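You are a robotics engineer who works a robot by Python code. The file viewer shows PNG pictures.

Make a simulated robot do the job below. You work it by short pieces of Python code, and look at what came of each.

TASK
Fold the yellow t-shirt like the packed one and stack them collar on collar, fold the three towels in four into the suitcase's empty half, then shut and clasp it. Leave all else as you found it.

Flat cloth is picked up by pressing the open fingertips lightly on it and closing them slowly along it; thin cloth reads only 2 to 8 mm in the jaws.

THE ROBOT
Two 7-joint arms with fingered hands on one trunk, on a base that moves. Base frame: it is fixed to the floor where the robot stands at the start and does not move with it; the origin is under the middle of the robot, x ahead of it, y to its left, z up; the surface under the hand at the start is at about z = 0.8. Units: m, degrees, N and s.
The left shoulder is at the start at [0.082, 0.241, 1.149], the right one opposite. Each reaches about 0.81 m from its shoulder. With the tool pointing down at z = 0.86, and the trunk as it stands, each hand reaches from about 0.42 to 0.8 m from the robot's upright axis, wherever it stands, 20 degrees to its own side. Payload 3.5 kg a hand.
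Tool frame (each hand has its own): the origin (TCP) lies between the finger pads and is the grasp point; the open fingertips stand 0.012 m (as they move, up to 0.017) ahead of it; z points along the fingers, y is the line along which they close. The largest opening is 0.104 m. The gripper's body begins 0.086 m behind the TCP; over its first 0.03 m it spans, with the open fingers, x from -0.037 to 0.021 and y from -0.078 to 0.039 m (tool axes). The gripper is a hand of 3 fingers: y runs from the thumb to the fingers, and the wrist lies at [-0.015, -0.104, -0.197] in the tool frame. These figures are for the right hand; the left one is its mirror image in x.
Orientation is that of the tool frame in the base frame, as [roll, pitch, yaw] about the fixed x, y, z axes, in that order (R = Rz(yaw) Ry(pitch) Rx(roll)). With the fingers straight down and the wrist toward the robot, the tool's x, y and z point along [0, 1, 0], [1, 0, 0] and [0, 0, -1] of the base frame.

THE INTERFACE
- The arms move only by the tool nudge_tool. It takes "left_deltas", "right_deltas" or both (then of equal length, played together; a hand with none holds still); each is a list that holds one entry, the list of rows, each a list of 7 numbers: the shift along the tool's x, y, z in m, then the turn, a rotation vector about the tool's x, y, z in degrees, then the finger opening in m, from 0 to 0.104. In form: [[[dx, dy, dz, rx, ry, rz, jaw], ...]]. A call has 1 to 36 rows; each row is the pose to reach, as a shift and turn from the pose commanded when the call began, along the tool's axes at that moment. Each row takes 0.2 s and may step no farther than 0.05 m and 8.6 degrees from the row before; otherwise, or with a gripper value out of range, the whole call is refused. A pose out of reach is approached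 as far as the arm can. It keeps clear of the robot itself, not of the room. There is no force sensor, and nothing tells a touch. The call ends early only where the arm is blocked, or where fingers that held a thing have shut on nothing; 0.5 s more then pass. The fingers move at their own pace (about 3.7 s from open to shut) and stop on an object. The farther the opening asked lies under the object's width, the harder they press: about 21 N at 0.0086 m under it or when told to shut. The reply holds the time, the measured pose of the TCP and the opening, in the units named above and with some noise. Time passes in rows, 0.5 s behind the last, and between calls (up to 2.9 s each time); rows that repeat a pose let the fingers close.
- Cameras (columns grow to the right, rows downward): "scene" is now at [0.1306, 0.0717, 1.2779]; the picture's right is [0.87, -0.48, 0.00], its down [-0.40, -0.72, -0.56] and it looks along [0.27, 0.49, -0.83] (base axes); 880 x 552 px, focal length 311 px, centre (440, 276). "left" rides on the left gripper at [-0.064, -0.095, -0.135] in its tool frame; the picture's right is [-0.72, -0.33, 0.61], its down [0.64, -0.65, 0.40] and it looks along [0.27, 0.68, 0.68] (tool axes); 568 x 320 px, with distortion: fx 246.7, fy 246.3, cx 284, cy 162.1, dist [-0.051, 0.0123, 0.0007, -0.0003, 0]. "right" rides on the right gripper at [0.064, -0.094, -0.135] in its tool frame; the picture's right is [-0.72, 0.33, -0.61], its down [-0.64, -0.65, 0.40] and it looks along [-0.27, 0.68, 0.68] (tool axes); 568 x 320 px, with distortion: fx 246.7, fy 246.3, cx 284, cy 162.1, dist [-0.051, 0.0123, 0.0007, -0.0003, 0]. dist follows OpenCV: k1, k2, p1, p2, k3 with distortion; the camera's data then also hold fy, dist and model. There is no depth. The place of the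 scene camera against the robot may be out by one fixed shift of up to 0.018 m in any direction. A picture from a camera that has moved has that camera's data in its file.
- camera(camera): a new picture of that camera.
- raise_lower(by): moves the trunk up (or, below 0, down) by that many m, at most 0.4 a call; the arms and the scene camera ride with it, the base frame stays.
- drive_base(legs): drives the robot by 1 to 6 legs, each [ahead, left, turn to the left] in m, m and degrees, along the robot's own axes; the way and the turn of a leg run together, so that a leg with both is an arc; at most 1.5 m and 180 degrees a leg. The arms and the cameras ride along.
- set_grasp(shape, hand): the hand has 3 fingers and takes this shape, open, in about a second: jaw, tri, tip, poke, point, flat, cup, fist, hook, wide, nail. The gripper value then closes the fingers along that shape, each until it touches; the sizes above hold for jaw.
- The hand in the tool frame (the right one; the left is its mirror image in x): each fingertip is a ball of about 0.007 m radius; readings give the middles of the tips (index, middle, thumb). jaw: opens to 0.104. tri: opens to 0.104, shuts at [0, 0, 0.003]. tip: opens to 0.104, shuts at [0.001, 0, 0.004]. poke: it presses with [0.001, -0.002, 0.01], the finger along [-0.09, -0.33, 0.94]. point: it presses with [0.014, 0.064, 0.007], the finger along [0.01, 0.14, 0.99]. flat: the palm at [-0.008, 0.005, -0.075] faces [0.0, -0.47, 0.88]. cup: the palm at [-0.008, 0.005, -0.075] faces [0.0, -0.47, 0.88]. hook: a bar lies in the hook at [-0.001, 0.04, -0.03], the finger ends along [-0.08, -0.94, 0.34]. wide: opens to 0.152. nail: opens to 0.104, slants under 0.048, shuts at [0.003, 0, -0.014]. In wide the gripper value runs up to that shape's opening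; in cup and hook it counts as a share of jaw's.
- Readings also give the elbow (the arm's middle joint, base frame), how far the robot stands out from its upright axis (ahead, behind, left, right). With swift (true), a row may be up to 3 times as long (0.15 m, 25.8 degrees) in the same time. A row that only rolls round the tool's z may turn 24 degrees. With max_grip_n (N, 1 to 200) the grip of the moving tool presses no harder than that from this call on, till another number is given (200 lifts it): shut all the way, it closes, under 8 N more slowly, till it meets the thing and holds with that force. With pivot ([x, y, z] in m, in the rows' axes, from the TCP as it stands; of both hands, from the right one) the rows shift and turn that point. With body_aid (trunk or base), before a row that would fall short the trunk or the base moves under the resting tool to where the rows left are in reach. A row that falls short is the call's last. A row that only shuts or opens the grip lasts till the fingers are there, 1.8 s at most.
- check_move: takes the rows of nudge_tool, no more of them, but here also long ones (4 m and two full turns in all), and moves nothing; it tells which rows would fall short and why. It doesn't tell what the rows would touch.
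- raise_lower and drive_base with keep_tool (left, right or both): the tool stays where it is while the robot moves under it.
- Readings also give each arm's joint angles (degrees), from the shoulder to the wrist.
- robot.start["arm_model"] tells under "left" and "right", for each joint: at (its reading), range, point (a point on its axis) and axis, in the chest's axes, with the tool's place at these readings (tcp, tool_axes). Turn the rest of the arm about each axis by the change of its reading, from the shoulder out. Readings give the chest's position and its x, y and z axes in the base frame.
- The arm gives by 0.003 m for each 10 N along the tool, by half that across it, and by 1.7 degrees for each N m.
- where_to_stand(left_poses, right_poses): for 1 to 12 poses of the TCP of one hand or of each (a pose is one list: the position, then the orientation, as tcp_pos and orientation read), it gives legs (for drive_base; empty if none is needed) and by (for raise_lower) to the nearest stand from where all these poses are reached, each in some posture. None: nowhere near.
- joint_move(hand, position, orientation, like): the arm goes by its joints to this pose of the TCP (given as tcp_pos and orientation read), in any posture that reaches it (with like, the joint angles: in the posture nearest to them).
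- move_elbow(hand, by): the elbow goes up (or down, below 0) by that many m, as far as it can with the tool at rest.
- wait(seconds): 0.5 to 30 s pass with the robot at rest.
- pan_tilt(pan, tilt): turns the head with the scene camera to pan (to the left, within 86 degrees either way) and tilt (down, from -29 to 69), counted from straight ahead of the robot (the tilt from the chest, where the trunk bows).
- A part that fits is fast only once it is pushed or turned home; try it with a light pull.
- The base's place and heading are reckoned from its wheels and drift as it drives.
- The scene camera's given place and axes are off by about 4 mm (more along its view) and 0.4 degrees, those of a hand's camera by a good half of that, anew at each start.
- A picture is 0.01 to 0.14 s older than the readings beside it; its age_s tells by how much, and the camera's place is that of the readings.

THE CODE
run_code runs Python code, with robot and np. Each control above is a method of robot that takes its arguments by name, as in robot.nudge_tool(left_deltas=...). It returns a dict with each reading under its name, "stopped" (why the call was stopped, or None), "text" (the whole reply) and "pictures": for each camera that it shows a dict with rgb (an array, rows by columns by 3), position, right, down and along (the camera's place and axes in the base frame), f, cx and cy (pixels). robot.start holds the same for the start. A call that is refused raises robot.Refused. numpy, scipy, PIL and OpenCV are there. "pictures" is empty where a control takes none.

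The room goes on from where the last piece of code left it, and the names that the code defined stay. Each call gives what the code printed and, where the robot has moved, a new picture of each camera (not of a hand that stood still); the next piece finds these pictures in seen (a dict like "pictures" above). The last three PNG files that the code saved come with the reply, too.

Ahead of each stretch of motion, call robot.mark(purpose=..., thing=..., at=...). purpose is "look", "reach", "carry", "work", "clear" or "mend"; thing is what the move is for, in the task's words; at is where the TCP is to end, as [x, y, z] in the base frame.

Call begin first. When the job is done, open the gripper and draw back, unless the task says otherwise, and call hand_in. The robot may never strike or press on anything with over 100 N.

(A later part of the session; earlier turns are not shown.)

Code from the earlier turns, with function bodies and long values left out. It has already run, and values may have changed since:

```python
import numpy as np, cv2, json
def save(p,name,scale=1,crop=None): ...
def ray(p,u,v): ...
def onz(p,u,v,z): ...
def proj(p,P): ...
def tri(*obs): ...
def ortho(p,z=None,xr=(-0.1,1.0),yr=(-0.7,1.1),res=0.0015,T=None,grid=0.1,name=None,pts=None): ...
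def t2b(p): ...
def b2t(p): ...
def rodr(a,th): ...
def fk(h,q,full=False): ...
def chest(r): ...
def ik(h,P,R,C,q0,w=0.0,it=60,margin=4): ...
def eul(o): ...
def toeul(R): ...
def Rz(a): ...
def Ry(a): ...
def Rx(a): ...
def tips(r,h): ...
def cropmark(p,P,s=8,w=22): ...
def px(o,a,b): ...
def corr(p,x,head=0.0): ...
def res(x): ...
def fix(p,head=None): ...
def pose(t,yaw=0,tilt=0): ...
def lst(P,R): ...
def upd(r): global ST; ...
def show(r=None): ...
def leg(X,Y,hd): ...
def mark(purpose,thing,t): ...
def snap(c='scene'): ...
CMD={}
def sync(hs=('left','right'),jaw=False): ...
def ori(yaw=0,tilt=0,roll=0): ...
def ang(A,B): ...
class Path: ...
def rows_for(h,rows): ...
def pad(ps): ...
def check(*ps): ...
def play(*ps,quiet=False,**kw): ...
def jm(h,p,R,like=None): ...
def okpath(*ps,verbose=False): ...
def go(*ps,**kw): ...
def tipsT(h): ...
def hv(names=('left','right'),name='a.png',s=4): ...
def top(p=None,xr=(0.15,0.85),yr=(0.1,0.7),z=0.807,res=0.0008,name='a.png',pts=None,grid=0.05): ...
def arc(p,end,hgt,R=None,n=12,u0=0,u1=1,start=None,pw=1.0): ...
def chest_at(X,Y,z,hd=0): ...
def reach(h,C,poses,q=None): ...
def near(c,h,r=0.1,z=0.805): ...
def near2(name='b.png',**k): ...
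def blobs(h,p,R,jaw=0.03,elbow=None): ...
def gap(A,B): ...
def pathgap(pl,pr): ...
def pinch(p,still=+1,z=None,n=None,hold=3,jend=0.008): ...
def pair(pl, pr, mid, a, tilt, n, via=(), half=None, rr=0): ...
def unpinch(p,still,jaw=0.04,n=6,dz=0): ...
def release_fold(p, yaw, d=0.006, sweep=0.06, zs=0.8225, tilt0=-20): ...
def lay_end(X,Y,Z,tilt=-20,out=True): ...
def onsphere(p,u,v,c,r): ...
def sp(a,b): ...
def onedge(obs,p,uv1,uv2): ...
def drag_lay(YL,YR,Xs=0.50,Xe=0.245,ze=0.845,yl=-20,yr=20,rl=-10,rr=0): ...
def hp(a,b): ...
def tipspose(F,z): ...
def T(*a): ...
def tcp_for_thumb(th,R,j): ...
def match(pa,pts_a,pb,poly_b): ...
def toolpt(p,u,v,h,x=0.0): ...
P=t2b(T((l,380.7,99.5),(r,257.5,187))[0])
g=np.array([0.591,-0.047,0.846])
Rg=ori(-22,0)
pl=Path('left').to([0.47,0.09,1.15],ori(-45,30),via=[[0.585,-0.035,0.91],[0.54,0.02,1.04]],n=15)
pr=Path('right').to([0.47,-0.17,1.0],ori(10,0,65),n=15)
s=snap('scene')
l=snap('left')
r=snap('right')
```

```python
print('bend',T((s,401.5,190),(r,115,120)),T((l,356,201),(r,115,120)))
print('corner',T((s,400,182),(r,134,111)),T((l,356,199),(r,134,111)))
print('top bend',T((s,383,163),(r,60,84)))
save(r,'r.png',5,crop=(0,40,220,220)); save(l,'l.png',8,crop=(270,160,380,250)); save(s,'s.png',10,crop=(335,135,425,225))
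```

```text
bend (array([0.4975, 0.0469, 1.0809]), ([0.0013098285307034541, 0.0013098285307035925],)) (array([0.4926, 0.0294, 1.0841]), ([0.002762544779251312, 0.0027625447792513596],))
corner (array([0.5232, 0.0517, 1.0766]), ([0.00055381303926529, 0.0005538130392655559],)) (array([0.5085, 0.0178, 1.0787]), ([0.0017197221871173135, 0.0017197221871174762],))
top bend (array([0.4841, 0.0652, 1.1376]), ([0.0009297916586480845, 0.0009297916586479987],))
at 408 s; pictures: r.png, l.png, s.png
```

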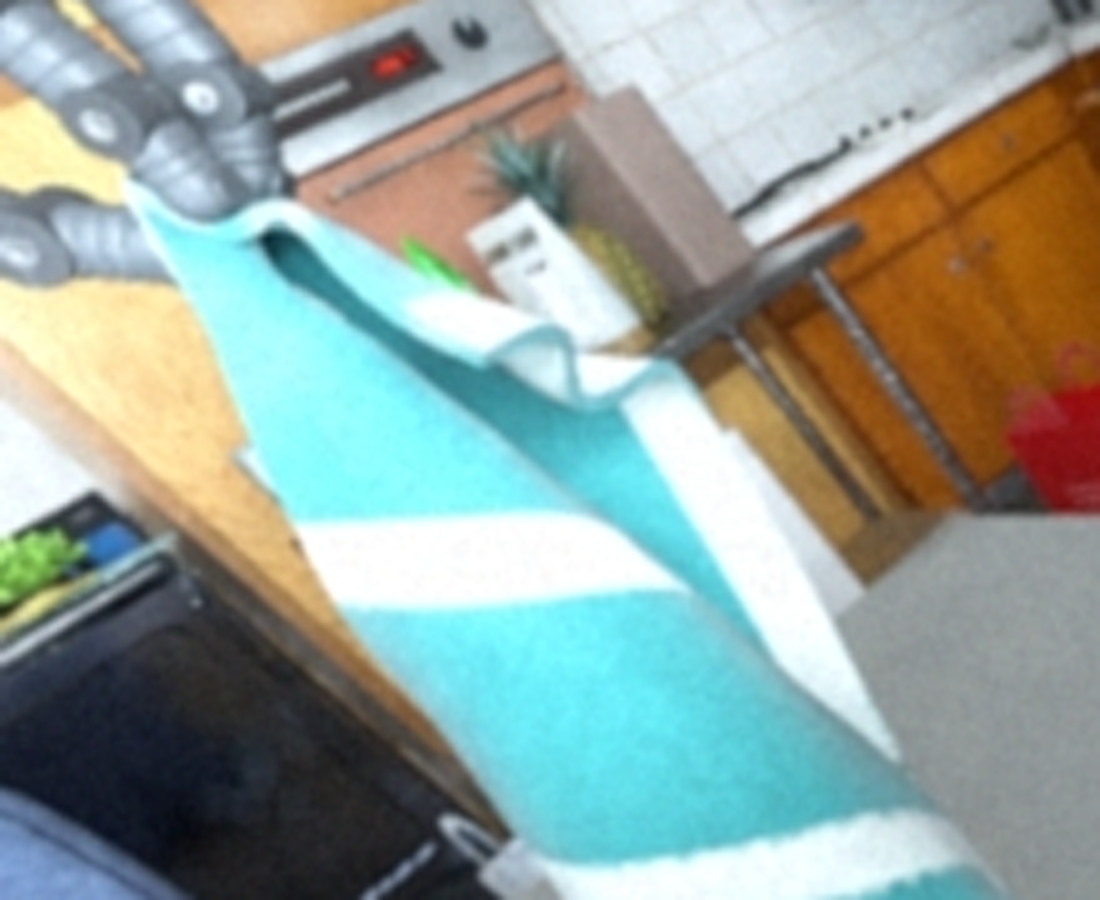

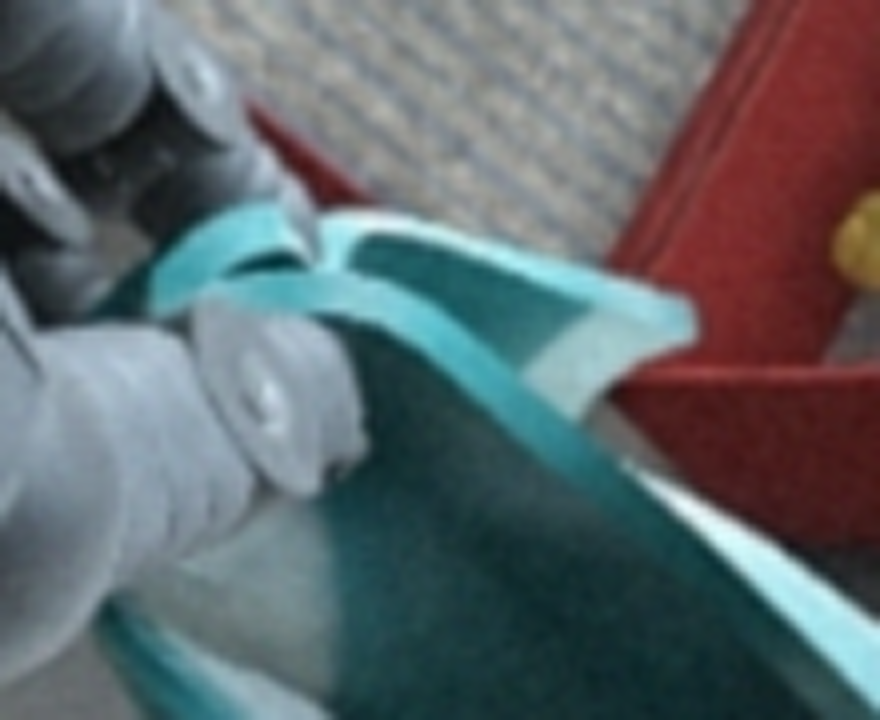

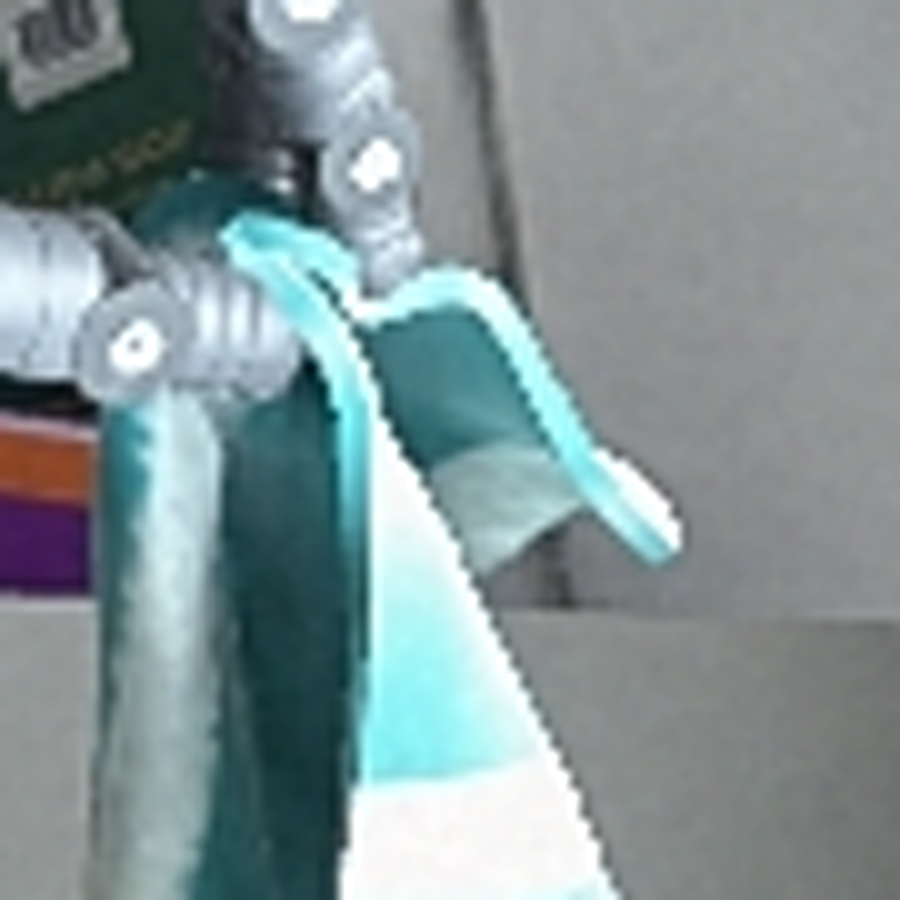

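```python
print('A',T((s,401.3,190.5),(r,97,112.5),(l,357,201)))
print('B',T((s,358.5,304),(r,143,275)))
print('bottom edge',match(r,[(160,279),(190,284),(215,279),(232,270),(242,256)],s,[(359,308),(372,317),(398,312),(410,313),(427,303),(427,295)]))
for z in (0.83,0.85,0.87,0.89): 
    q=b2t(onz(r,250,224,z)); print(z,q.round(3),np.linalg.norm(q-CMD['left'][0]).round(3))
```

```text
A (array([0.482 , 0.0408, 1.096 ]), ([0.0038373210832844395, 0.0032545579609956415, 0.0033321588971930234],))
B (array([0.4051, 0.1381, 0.8686]), ([0.015337348518271975, 0.015337348518271938],))
bottom edge [(array([0.402, 0.07 , 0.873]), 0.0), (array([0.419, 0.05 , 0.839]), 0.0), (array([0.451, 0.07 , 0.783]), 0.0), (array([0.468, 0.016, 0.814]), 0.0001), (array([0.565, 0.224, 0.599]), 0.0008)]
0.83 [0.545 0.025 0.83 ] 0.335
0.85 [0.534 0.004 0.85 ] 0.319
0.87 [ 0.523 -0.018  0.87 ] 0.305
0.89 [ 0.513 -0.039  0.89 ] 0.293
at 408 s; pictures: none, as the robot has not moved
```

```python
mark('work','teal towel',[0.47,0.15,1.22])
pl=Path('left').to([0.47,0.15,1.22],ori(-108,28),n=12).hold(2)
pr=Path('right').to([0.47,-0.08,0.96],ori(22,0,68),n=12).hold(2)
print(pathgap(pl,pr)); go(pl,pr)
s=snap('scene'); l=snap('left'); r=snap('right')
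save(s,'s.png',4,crop=(240,70,520,340)); save(r,'r.png',2)
```

```text
(0.268, 0)
["left joints allow a turn about the tool's z of: [20.0, -230.0]", "right joints allow a turn about the tool's z of: [140.0, -60.0]"]
left at [0.4695 0.1499 1.2203] lag [-0.5348 -0.0672  0.3   ] rot 0.1 w 0.0058 q [83.0, 32.9, -42.7, 63.0, 127.2, -102.4, -63.2] 
   tips [[0.4585, 0.1421, 1.2218], [0.4774, 0.1384, 1.2209], [0.4651, 0.1553, 1.2168]]
right at [ 0.4689 -0.0797  0.9604] lag [-1.0589  0.3291  0.4   ] rot 0.1 w 0.0453 q [42.2, 37.9, -52.1, 82.4, 121.1, -41.1, -2.0] 
   tips [[0.4934, -0.0634, 0.9642], [0.4968, -0.0688, 0.9486], [0.4401, -0.0884, 0.9593]]
at 411 s; pictures: scene, right, left, s.png, r.png
```

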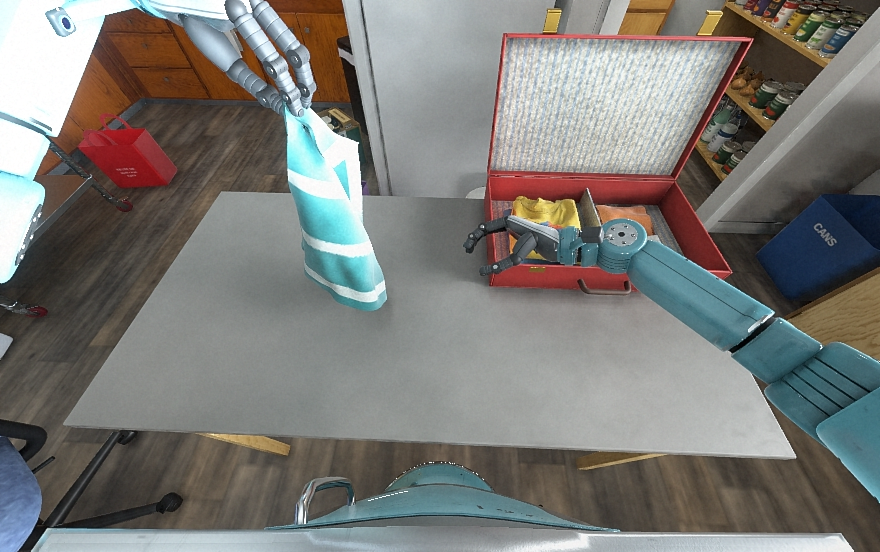

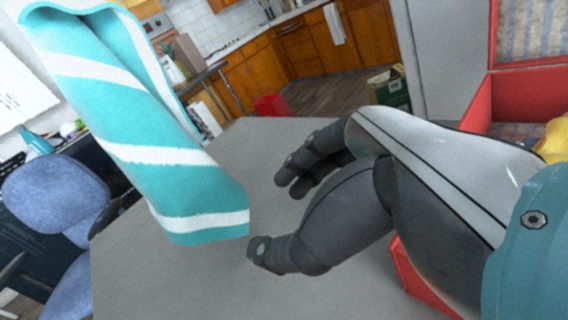

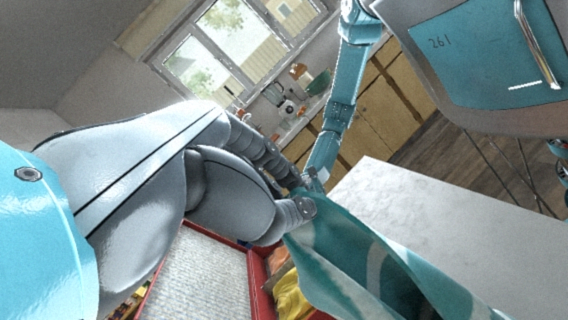

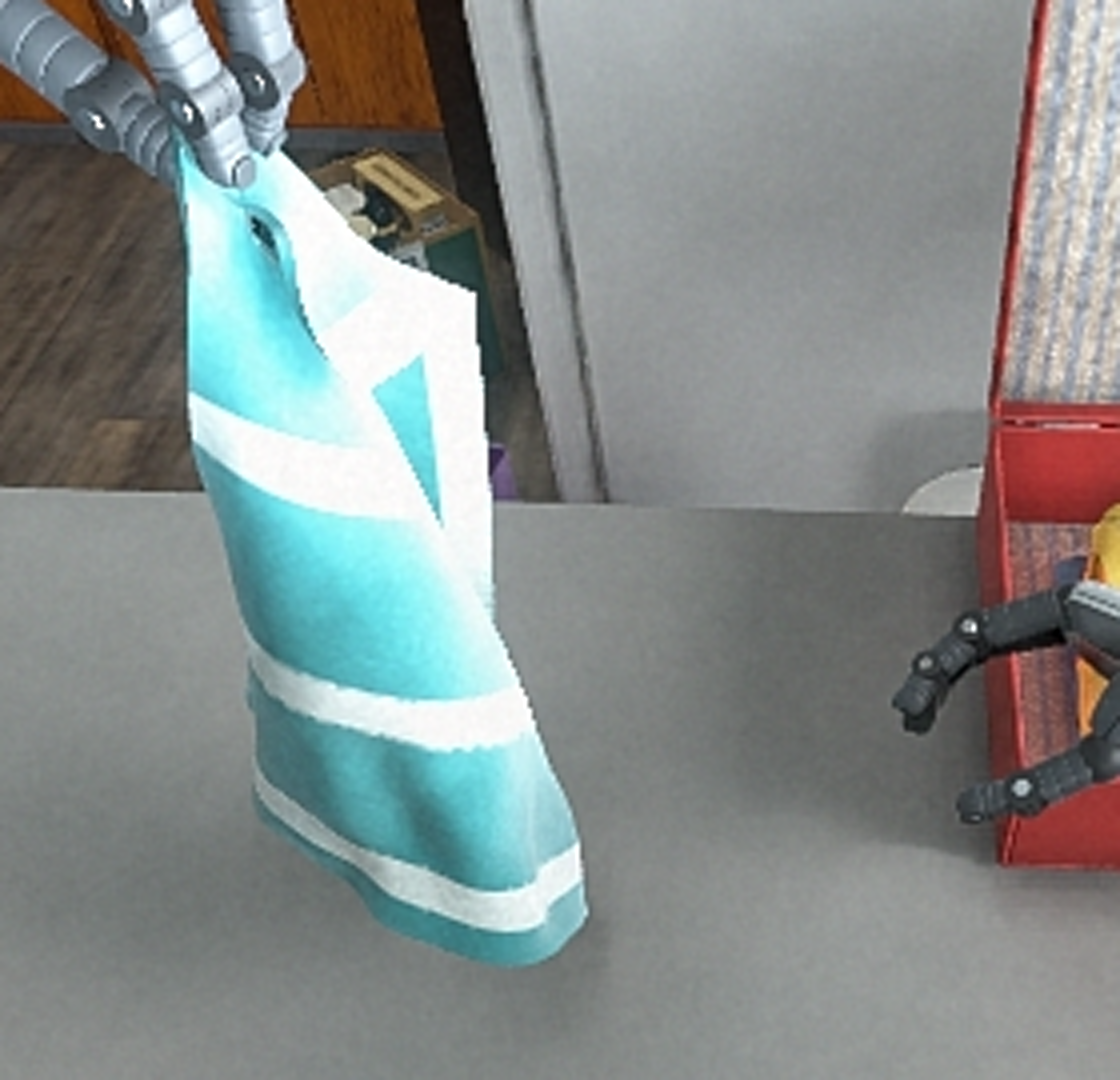

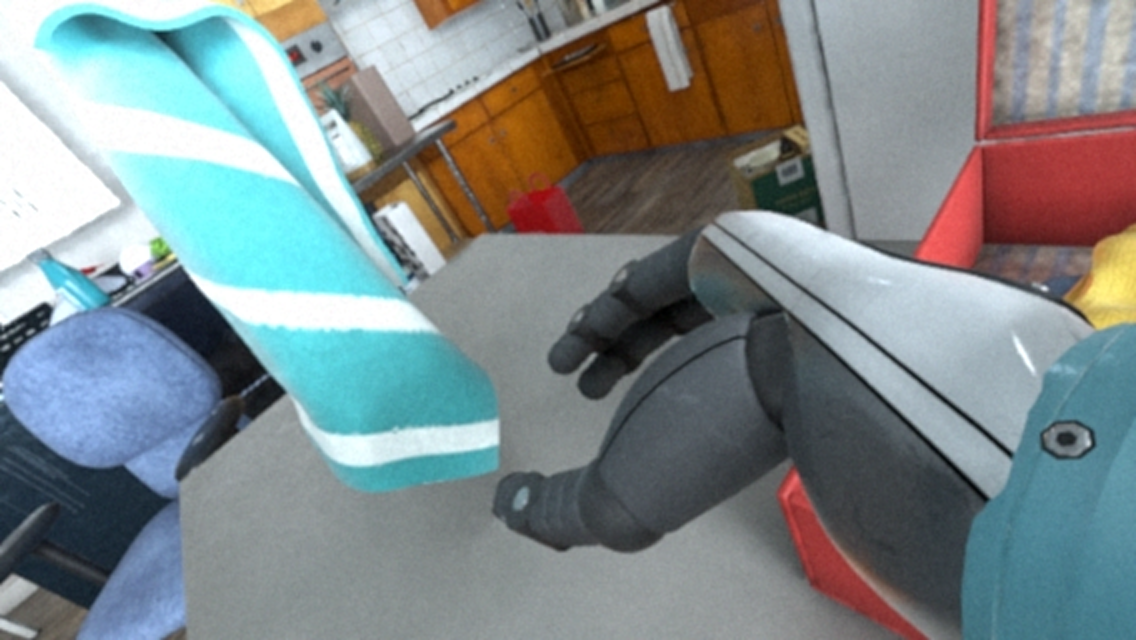

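```python
save(s,'s.png',10,crop=(335,240,405,320)); save(r,'r.png',6,crop=(140,150,280,260))
print('C',T((s,386.7,298),(r,249,235)))
print('stripe top end',T((s,385,280),(r,249,210)))
print('stripe lower end',T((s,385.5,290),(r,249,223)))
print('stripe lower edge',match(r,[(230,226),(210,228),(190,232),(172,231),(160,220)],s,[(385.5,290),(378,297),(374,302),(365,302),(350,298),(335,289),(304,270)]))
```

```text
C (array([0.4774, 0.1066, 0.806 ]), ([0.0034243436084854108, 0.003424343608485403],))
stripe top end (array([0.5031, 0.1081, 0.8387]), ([0.003313668203265575, 0.003313668203265449],))
stripe lower end (array([0.4897, 0.1085, 0.8205]), ([0.003930109361286409, 0.003930109361286211],))
stripe lower edge [(array([0.479, 0.184, 0.794]), 0.0), (array([0.444, 0.1  , 0.875]), 0.0), (array([0.423, 0.106, 0.89 ]), 0.0), (array([0.409, 0.101, 0.912]), 0.0), (array([0.408, 0.148, 0.914]), 0.0)]
at 411 s; pictures: s.png, r.png
```

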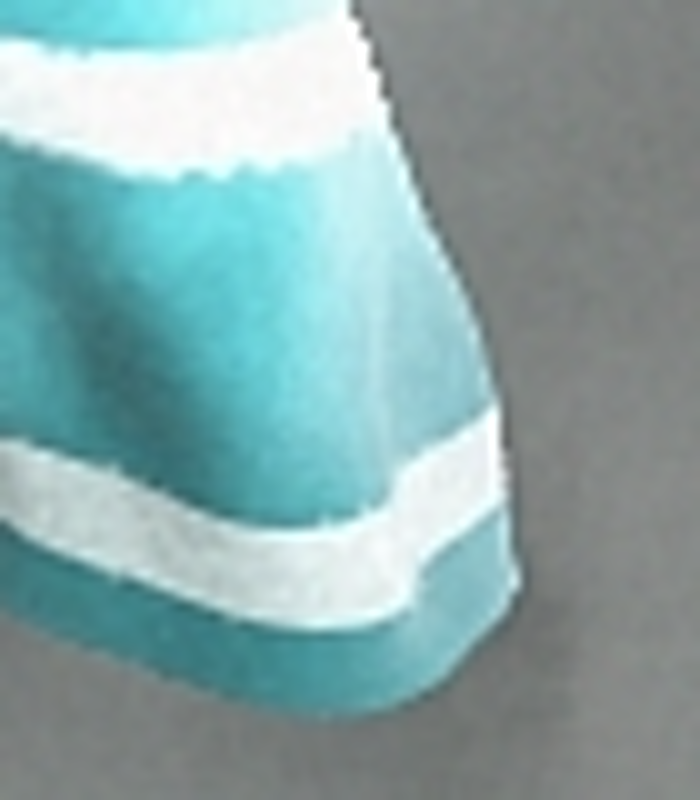

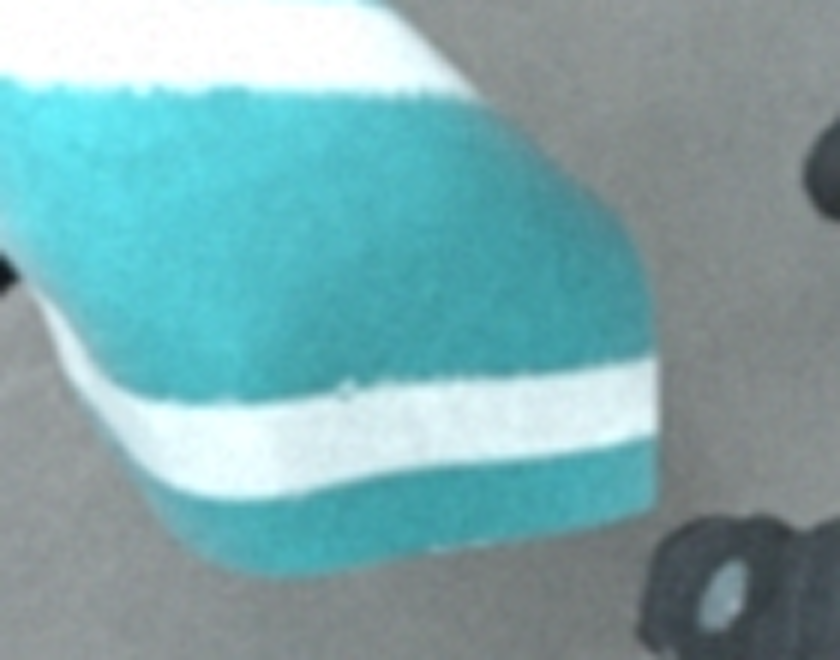

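```python
mark('work','teal towel',[0.47,0.15,1.30])
r=robot.raise_lower(by=0.08,keep_tool='right'); upd(r); show(); sync()
s=snap('scene'); l=snap('left'); r=snap('right')
save(s,'s.png',4,crop=(240,70,520,340)); save(r,'r.png',2)
```

```text
left t [0.4701 0.15   1.2997] o [152.0, 0.0, 5.1] w 0.0058 q [76.4, 20.6, -18.9, 55.8, 105.9, -115.2, -61.0]
right t [ 0.4693 -0.0799  0.9601] o [-179.7, -67.9, 134.8] w 0.0453 q [37.9, 26.8, -49.7, 59.4, 126.5, -48.6, -21.1]
t= 413.4 base [-0.0175 -0.0154] 23.3 chest [-0.0022 -0.0155  1.3389] pitch 2.6 [-0.432, 0.322] [0.62, 0.24, 0.4, 0.43]
at 414 s; pictures: scene, left, s.png, r.png
```

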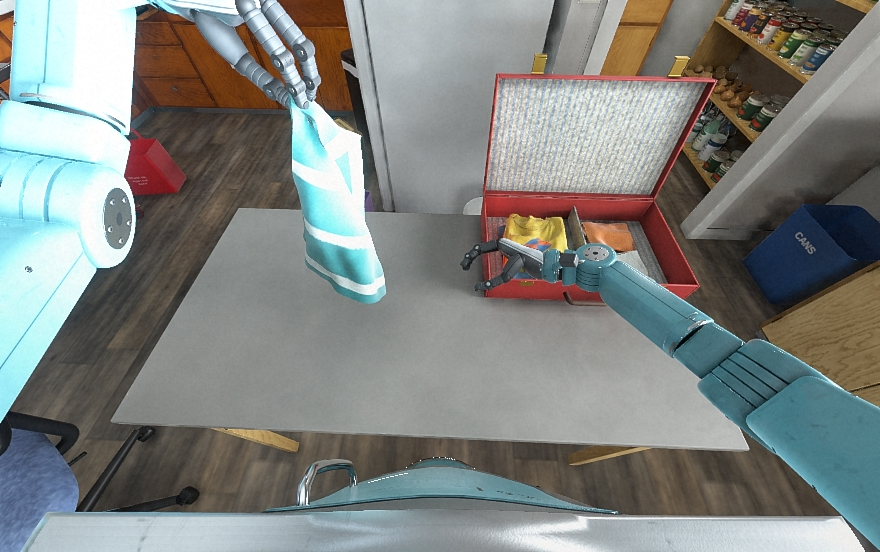

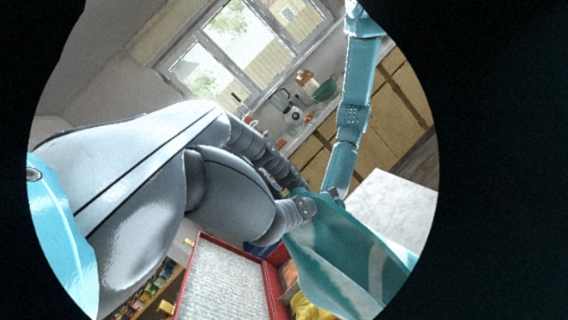

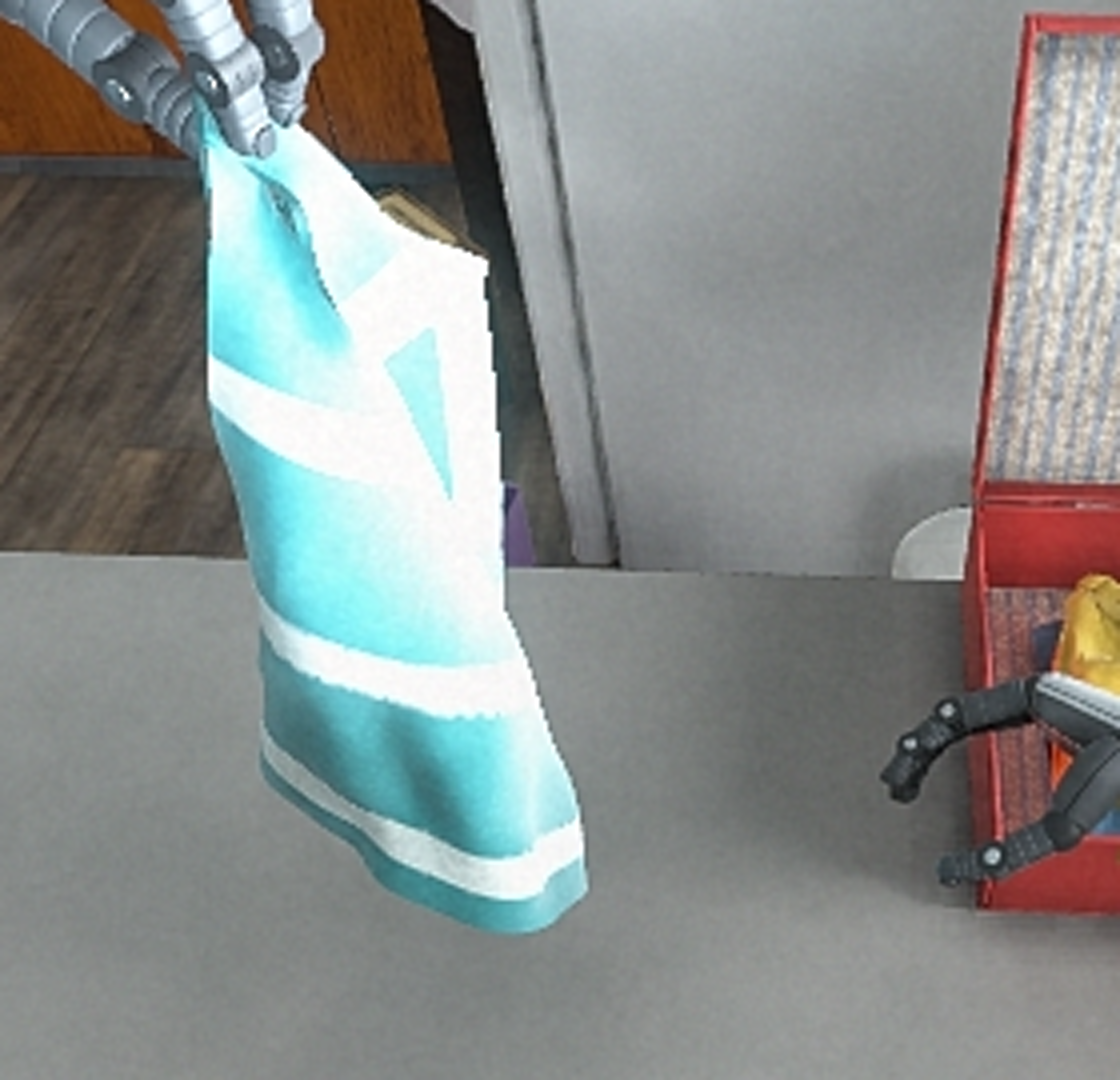

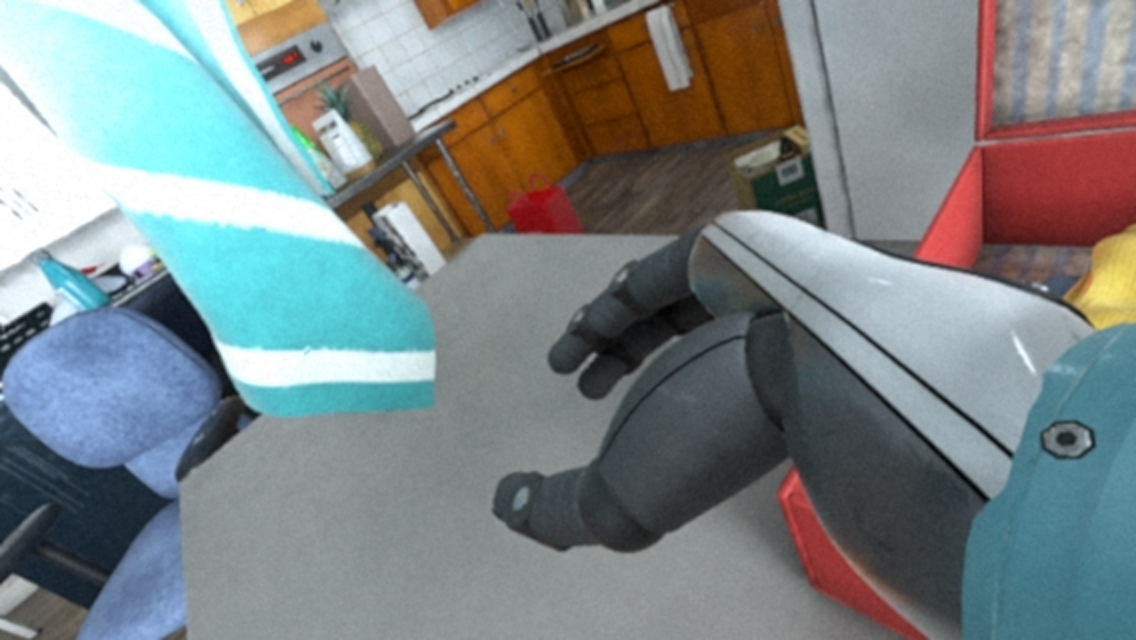

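```python
mark('reach','teal towel',[0.45,-0.02,0.94])
pl=Path('left').to([0.46,0.09,1.335],ori(-48,28),n=13).hold(2)
pr=Path('right').to([0.445,-0.035,0.945],ori(-28,0,92),0.045,via=[[0.44,-0.08,0.955]],n=13).hold(2)
print(pathgap(pl,pr)); go(pl,pr)
s=snap('scene'); l=snap('left'); r=snap('right')
save(s,'s.png',4,crop=(280,70,560,360)); save(r,'r.png',2)
```

```text
(0.378, 0)
["left joints allow a turn about the tool's z of: [180.0, -150.0]", "right joints allow a turn about the tool's z of: [40.0, 0.0]"]
left at [0.4602 0.0899 1.336 ] lag [ 0.1539 -0.1298  1.    ] rot 0.4 w 0.0056 q [67.0, 37.9, -29.0, 117.3, 70.8, -75.0, 13.8] 
   tips [[0.4615, 0.0764, 1.3375], [0.4756, 0.0901, 1.3365], [0.4543, 0.09, 1.3331]]
right at [ 0.4447 -0.0349  0.9458] lag [-0.3226  0.1417  0.8   ] rot 0.2 w 0.0453 q [-3.3, -3.2, -14.7, 77.1, 149.5, -21.5, -64.2] 
   tips [[0.4719, -0.045, 0.9517], [0.4732, -0.0449, 0.9349], [0.4196, -0.0181, 0.9459]]
at 418 s; pictures: scene, right, left, s.png, r.png
```

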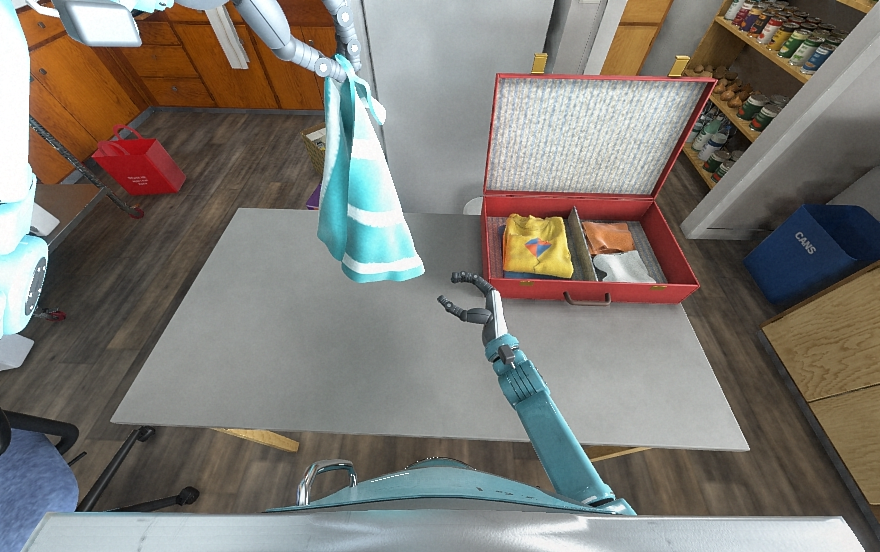

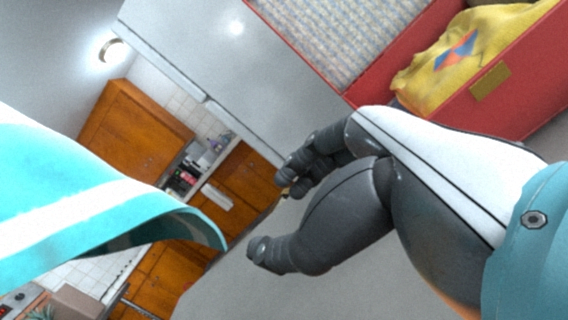

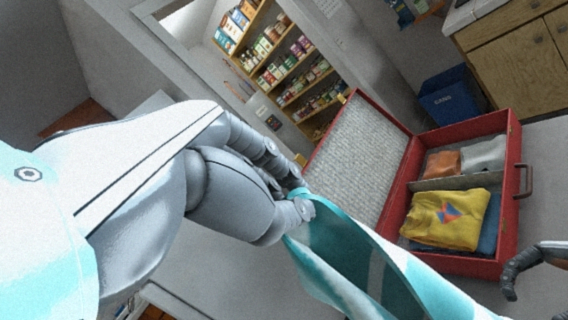

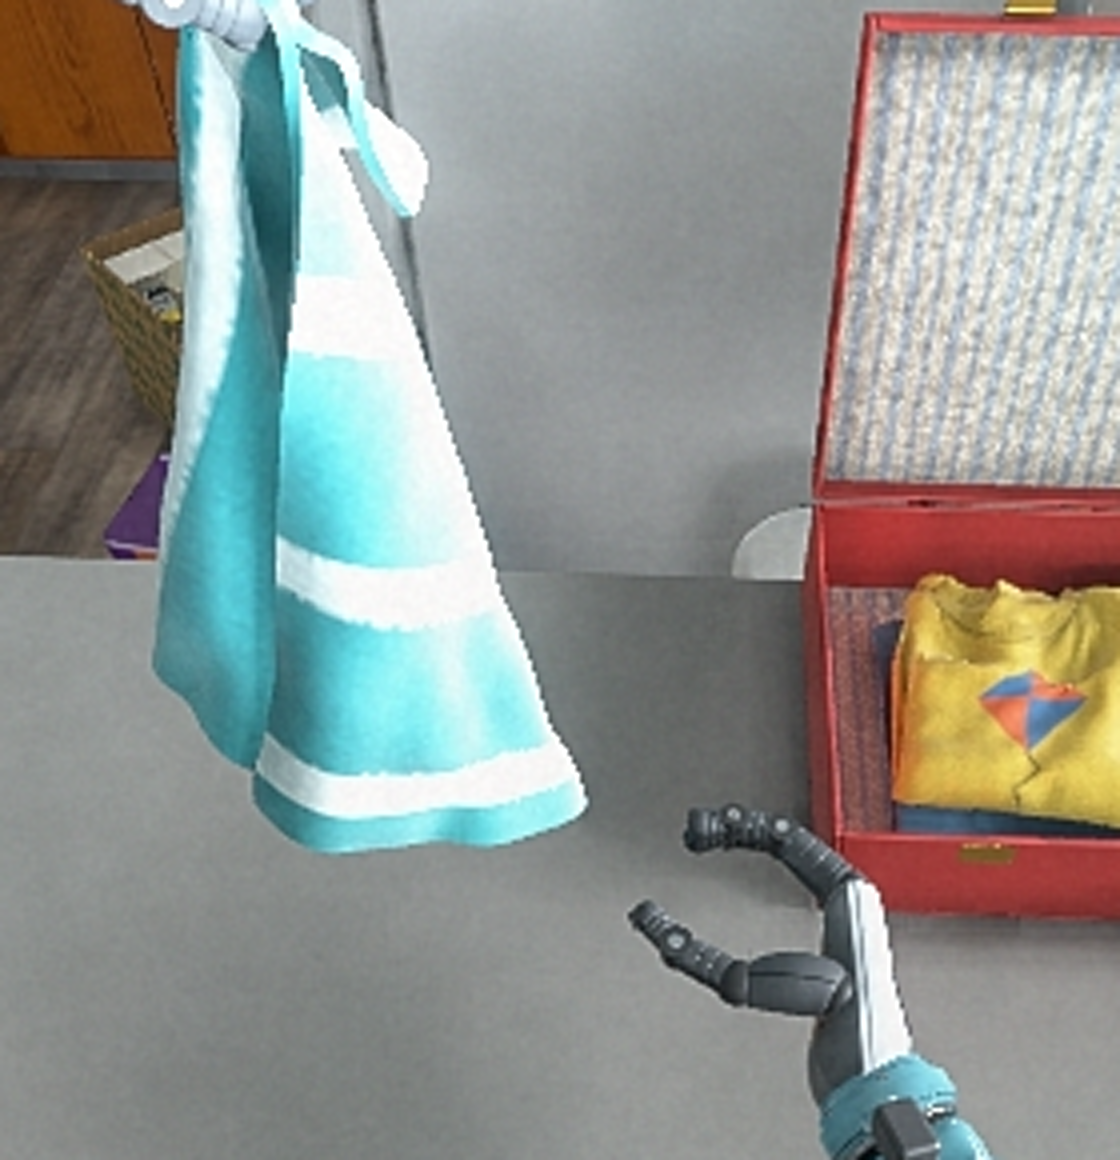

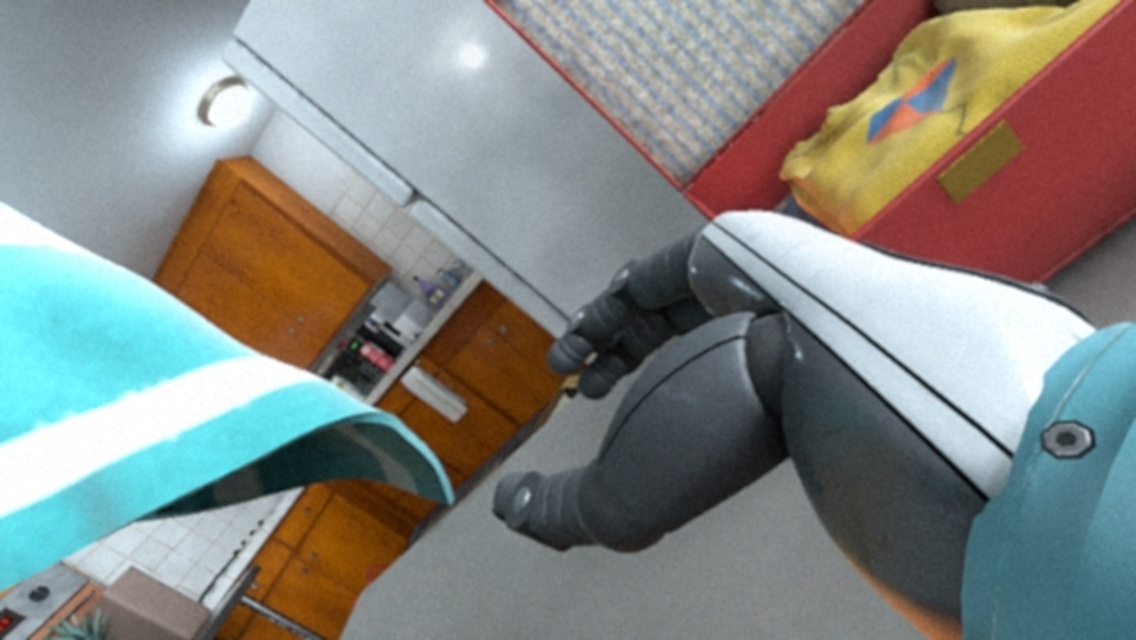

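```python
print(b2t(r['position']))
for z in (0.90,0.92,0.93,0.94,0.95): 
    q=b2t(onz(r,226,251,z)); print(z,q.round(3),np.linalg.norm(q-CMD['left'][0]).round(3),proj(s,t2b(q)).round(0))
Rr=Rz(60)
for P in ([0.4774,0.1066,0.806],[0.4897,0.1085,0.8205],[0.5031,0.1081,0.8387],[0.444,0.1,0.875],[0.423,0.106,0.89]):
    q=CMD['left'][0]+Rr@(np.array(P)-[0.4695,0.15,1.2203]); print(q.round(3),proj(r,t2b(q)).round(0),proj(s,t2b(q)).round(0))
print('edge',match(r,[(100,243),(140,226),(170,211),(190,207),(210,220)],s,[(345,272),(360,283),(392,280),(405,281),(424,274),(427,269)]))
save(r,'r.png',6,crop=(90,160,260,290))
```

```text
[ 0.2965 -0.1129  1.0042]
0.9 [0.576 0.134 0.9  ] 0.452 [379. 251.]
0.92 [0.522 0.087 0.92 ] 0.42 [396. 264.]
0.93 [0.496 0.063 0.93 ] 0.407 [405. 271.]
0.94 [0.469 0.039 0.94 ] 0.398 [415. 279.]
0.95 [0.442 0.016 0.95 ] 0.393 [426. 287.]
[0.502 0.075 0.921] [228. 258.] [400. 271.]
[0.506 0.087 0.935] [212. 254.] [395. 266.]
[0.513 0.098 0.953] [194. 247.] [389. 258.]
[0.491 0.043 0.99 ] [187. 208.] [413. 255.]
[0.475 0.028 1.005] [175. 196.] [419. 257.]
edge [(array([0.412, 0.038, 1.021]), 0.0001), (array([0.427, 0.025, 1.01 ]), 0.0001), (array([0.443, 0.015, 1.001]), 0.0), (array([0.456, 0.013, 0.991]), 0.0001), (array([0.463, 0.018, 0.971]), 0.0)]
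at 418 s; pictures: r.png
```

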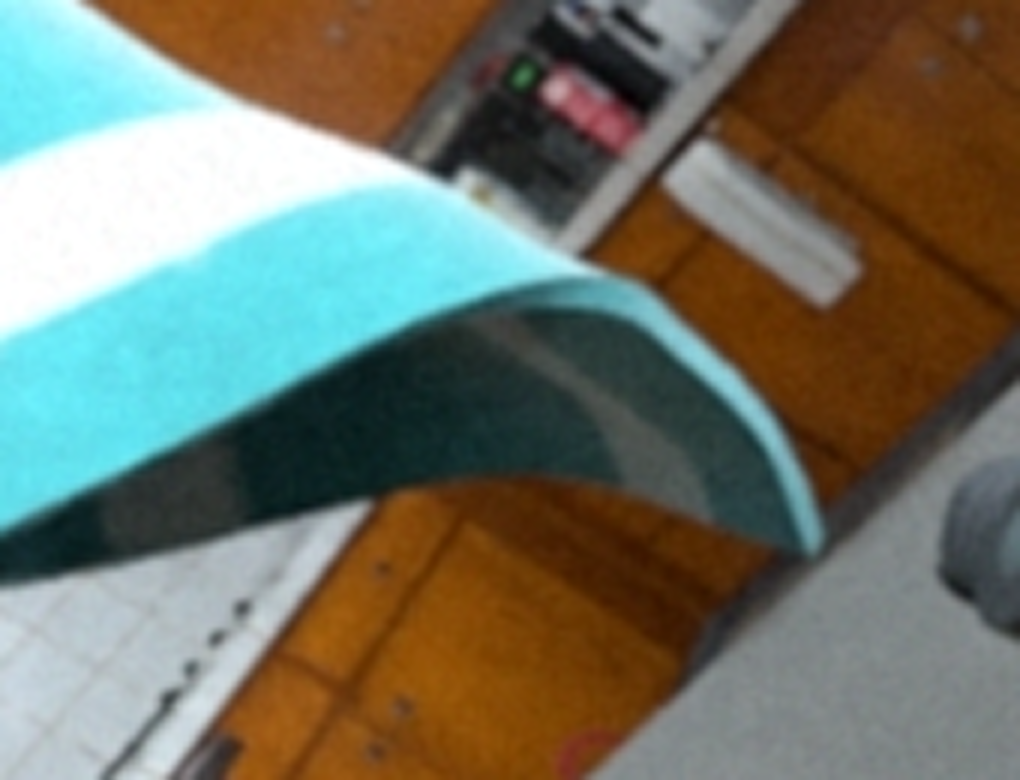

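```python
r0=r
mark('reach','teal towel',[0.508,0.08,0.945])
pr=Path('right').to([0.490,0.035,0.928],ori(-28,0,94),0.045,n=6); go(pr)
s=snap('scene'); r=snap('right'); save(r,'r.png',6,crop=(160,140,330,270)); save(s,'s.png',4,crop=(300,180,520,360))
```

```text
6 rows: right hand would fall short: row 3, 4, 5, 6 (row 3: the arm would meet the robot's body; short by 0.017 m and 0.0 degrees; another posture of the arm reaches the last pose; with body_aid the robot looks for a place from which the rows are in reach)
Traceback (most recent call last):
  File "code149", line 3, in <module>
    pr=Path('right').to([0.490,0.035,0.928],ori(-28,0,94),0.045,n=6); go(pr)
                                                                      ~~^^^^
  File "code16", line 10, in go
    if not okpath(*ps): raise RuntimeError('not played')
                        ^^^^^^^^^^^^^^^^^^^^^^^^^^^^^^^^
RuntimeError: not played
at 418 s; pictures: scene
```

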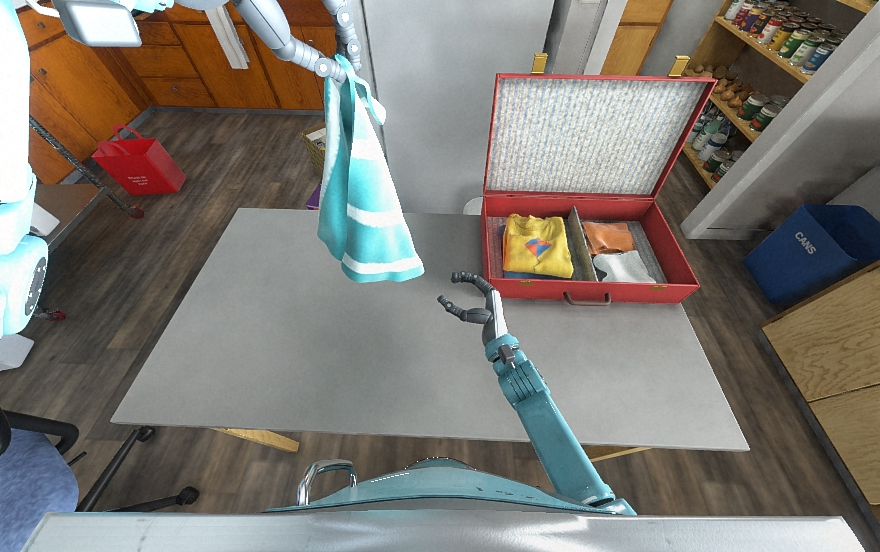

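```python
pL0=CMD['left'][0].copy()
mark('work','teal towel',[0.425,0.01,1.36])
pl=Path('left').to([0.435,0.015,1.36],n=8).hold(3); go(pl)
s=snap('scene'); r=snap('right'); save(r,'r.png',6,crop=(130,110,330,270)); save(s,'s.png',4,crop=(340,160,560,340))
```

```text
["left joints allow a turn about the tool's z of: [190.0, -180.0]"]
left at [0.435  0.0149 1.3609] lag [ 0.0326 -0.0834  0.9   ] rot 0.1 w 0.0056 q [75.7, 27.2, -36.3, 118.9, 62.7, -80.6, 26.5] 
   tips [[0.4364, 0.0015, 1.3624], [0.4505, 0.0151, 1.3614], [0.4292, 0.0151, 1.3581]]
at 421 s; pictures: scene, left, r.png, s.png
```

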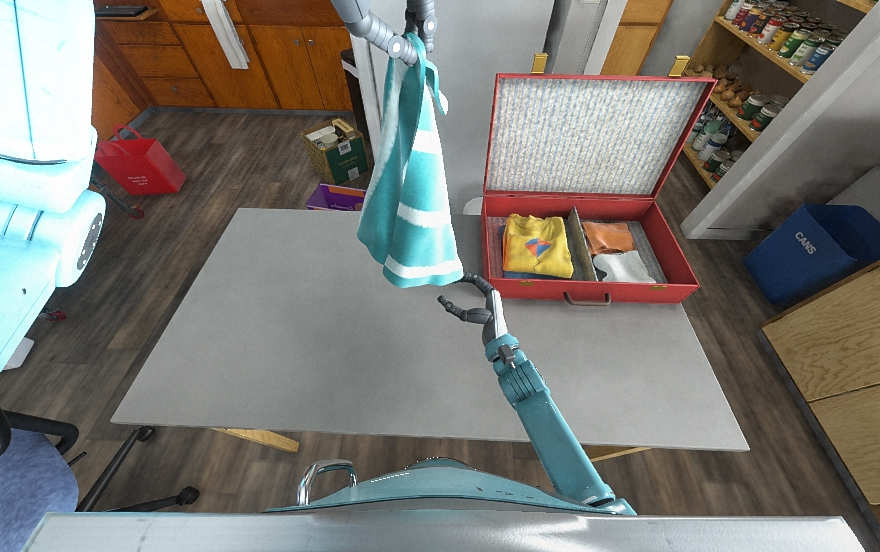

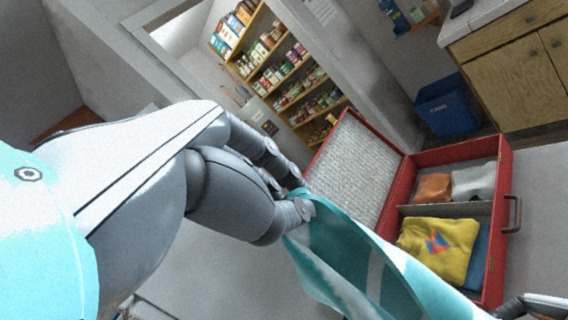

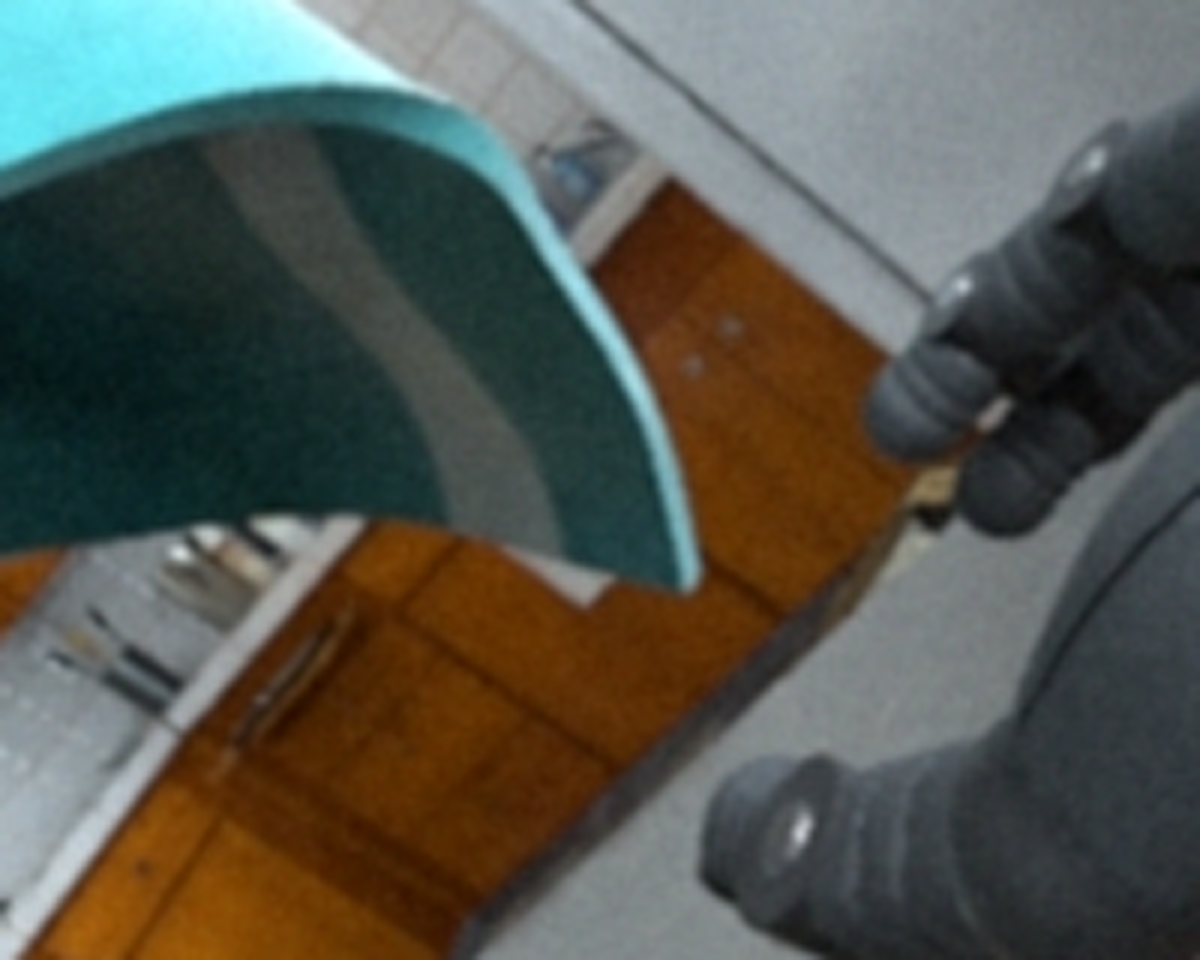

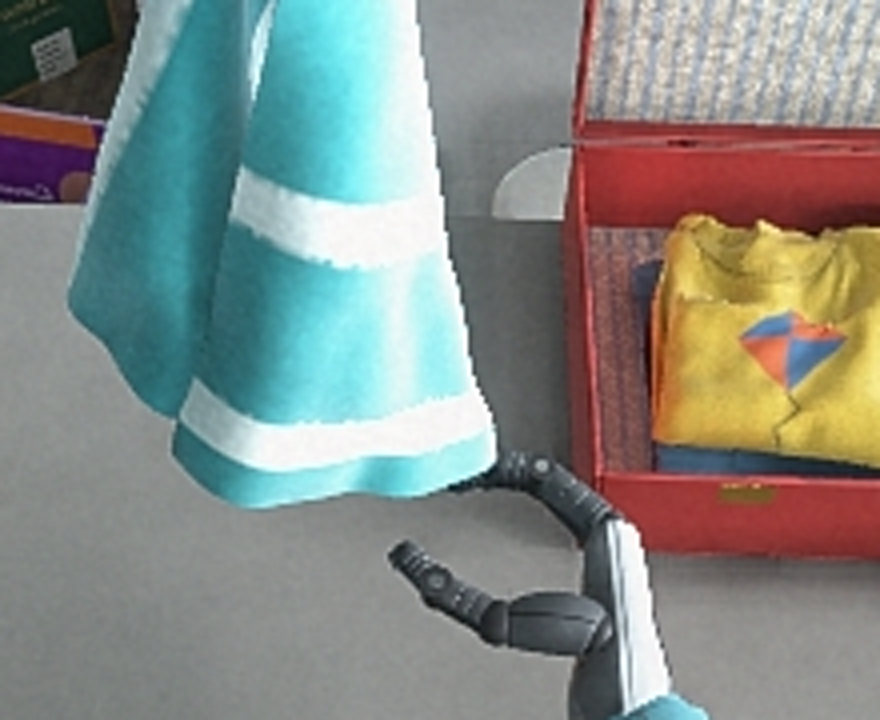

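```python
ra=dict(r0); ra['position']=list(np.array(r0['position'])+t2b(np.array([0.435,0.0149,1.3609])-np.array([0.4602,0.0899,1.336])))
print('C',T((ra,226,251.5),(r,244.7,208)))
print('s1',T((ra,208.7,246.7),(r,223.7,203.3)))
print('s2',T((ra,194.7,241.7),(r,204.5,197.8)))
print('bend',T((ra,198,208.5),(r,208,130)))
print(match(r,[(208,130),(222,150),(235,175)],ra,[(170,211),(190,207),(200,211),(214,226),(226,251)]))
```

```text
C (array([0.4855, 0.0025, 0.9499]), ([0.0011351959710648718, 0.001135195971064924],))
s1 (array([0.49  , 0.0144, 0.9664]), ([0.0007635458561761839, 0.0007635458561764792],))
s2 (array([0.4945, 0.0243, 0.9817]), ([0.001519205864062446, 0.0015192058640625622],))
bend (array([ 0.4434, -0.0535,  1.0117]), ([0.0034273067458199837, 0.0034273067458196666],))
[(array([ 0.445, -0.051,  1.015]), 0.0001), (array([ 0.465, -0.037,  1.   ]), 0.0001), (array([ 0.48 , -0.02 ,  0.978]), 0.0001)]
at 421 s; pictures: none, as the robot has not moved
```

```python
mark('reach','teal towel',CMD['right'][0])
p0=CMD['left'][0]
pl=Path('left').to(p0+[-0.038,-0.032,-0.031],via=[p0+[-0.026,-0.022,-0.008]],n=8).hold(8)
pr=Path('right').hold(9); g,Rg,_=pr.last
for jj in (0.035,0.025,0.014,0,0): pr.add(g,Rg,jj)
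pr.hold(2); go(pl,pr)
s=snap('scene'); r=snap('right'); save(r,'r.png',4,crop=(130,90,380,290)); save(s,'s.png',4,crop=(340,180,560,360))
```

```text
["left joints allow a turn about the tool's z of: [210.0, -170.0]", "right joints allow a turn about the tool's z of: [40.0, 0.0]"]
left at [ 0.3969 -0.0172  1.3297] lag [-0.1224 -0.1879  0.7   ] rot 0.1 w 0.0056 q [72.9, 24.6, -41.0, 128.1, 55.0, -82.6, 35.7] 
   tips [[0.3982, -0.0306, 1.3312], [0.4123, -0.017, 1.3302], [0.3911, -0.017, 1.3269]]
right at [ 0.4446 -0.0347  0.9459] lag [-0.3754  0.2729  0.9   ] rot 0.2 w 0.0 q [-3.3, -3.2, -14.8, 77.1, 149.5, -21.5, -64.2] 
   tips [[0.4492, -0.0323, 0.9526], [0.4417, -0.0317, 0.9347], [0.4403, -0.0277, 0.9471]]
at 427 s; pictures: scene, right, left, r.png, s.png
```

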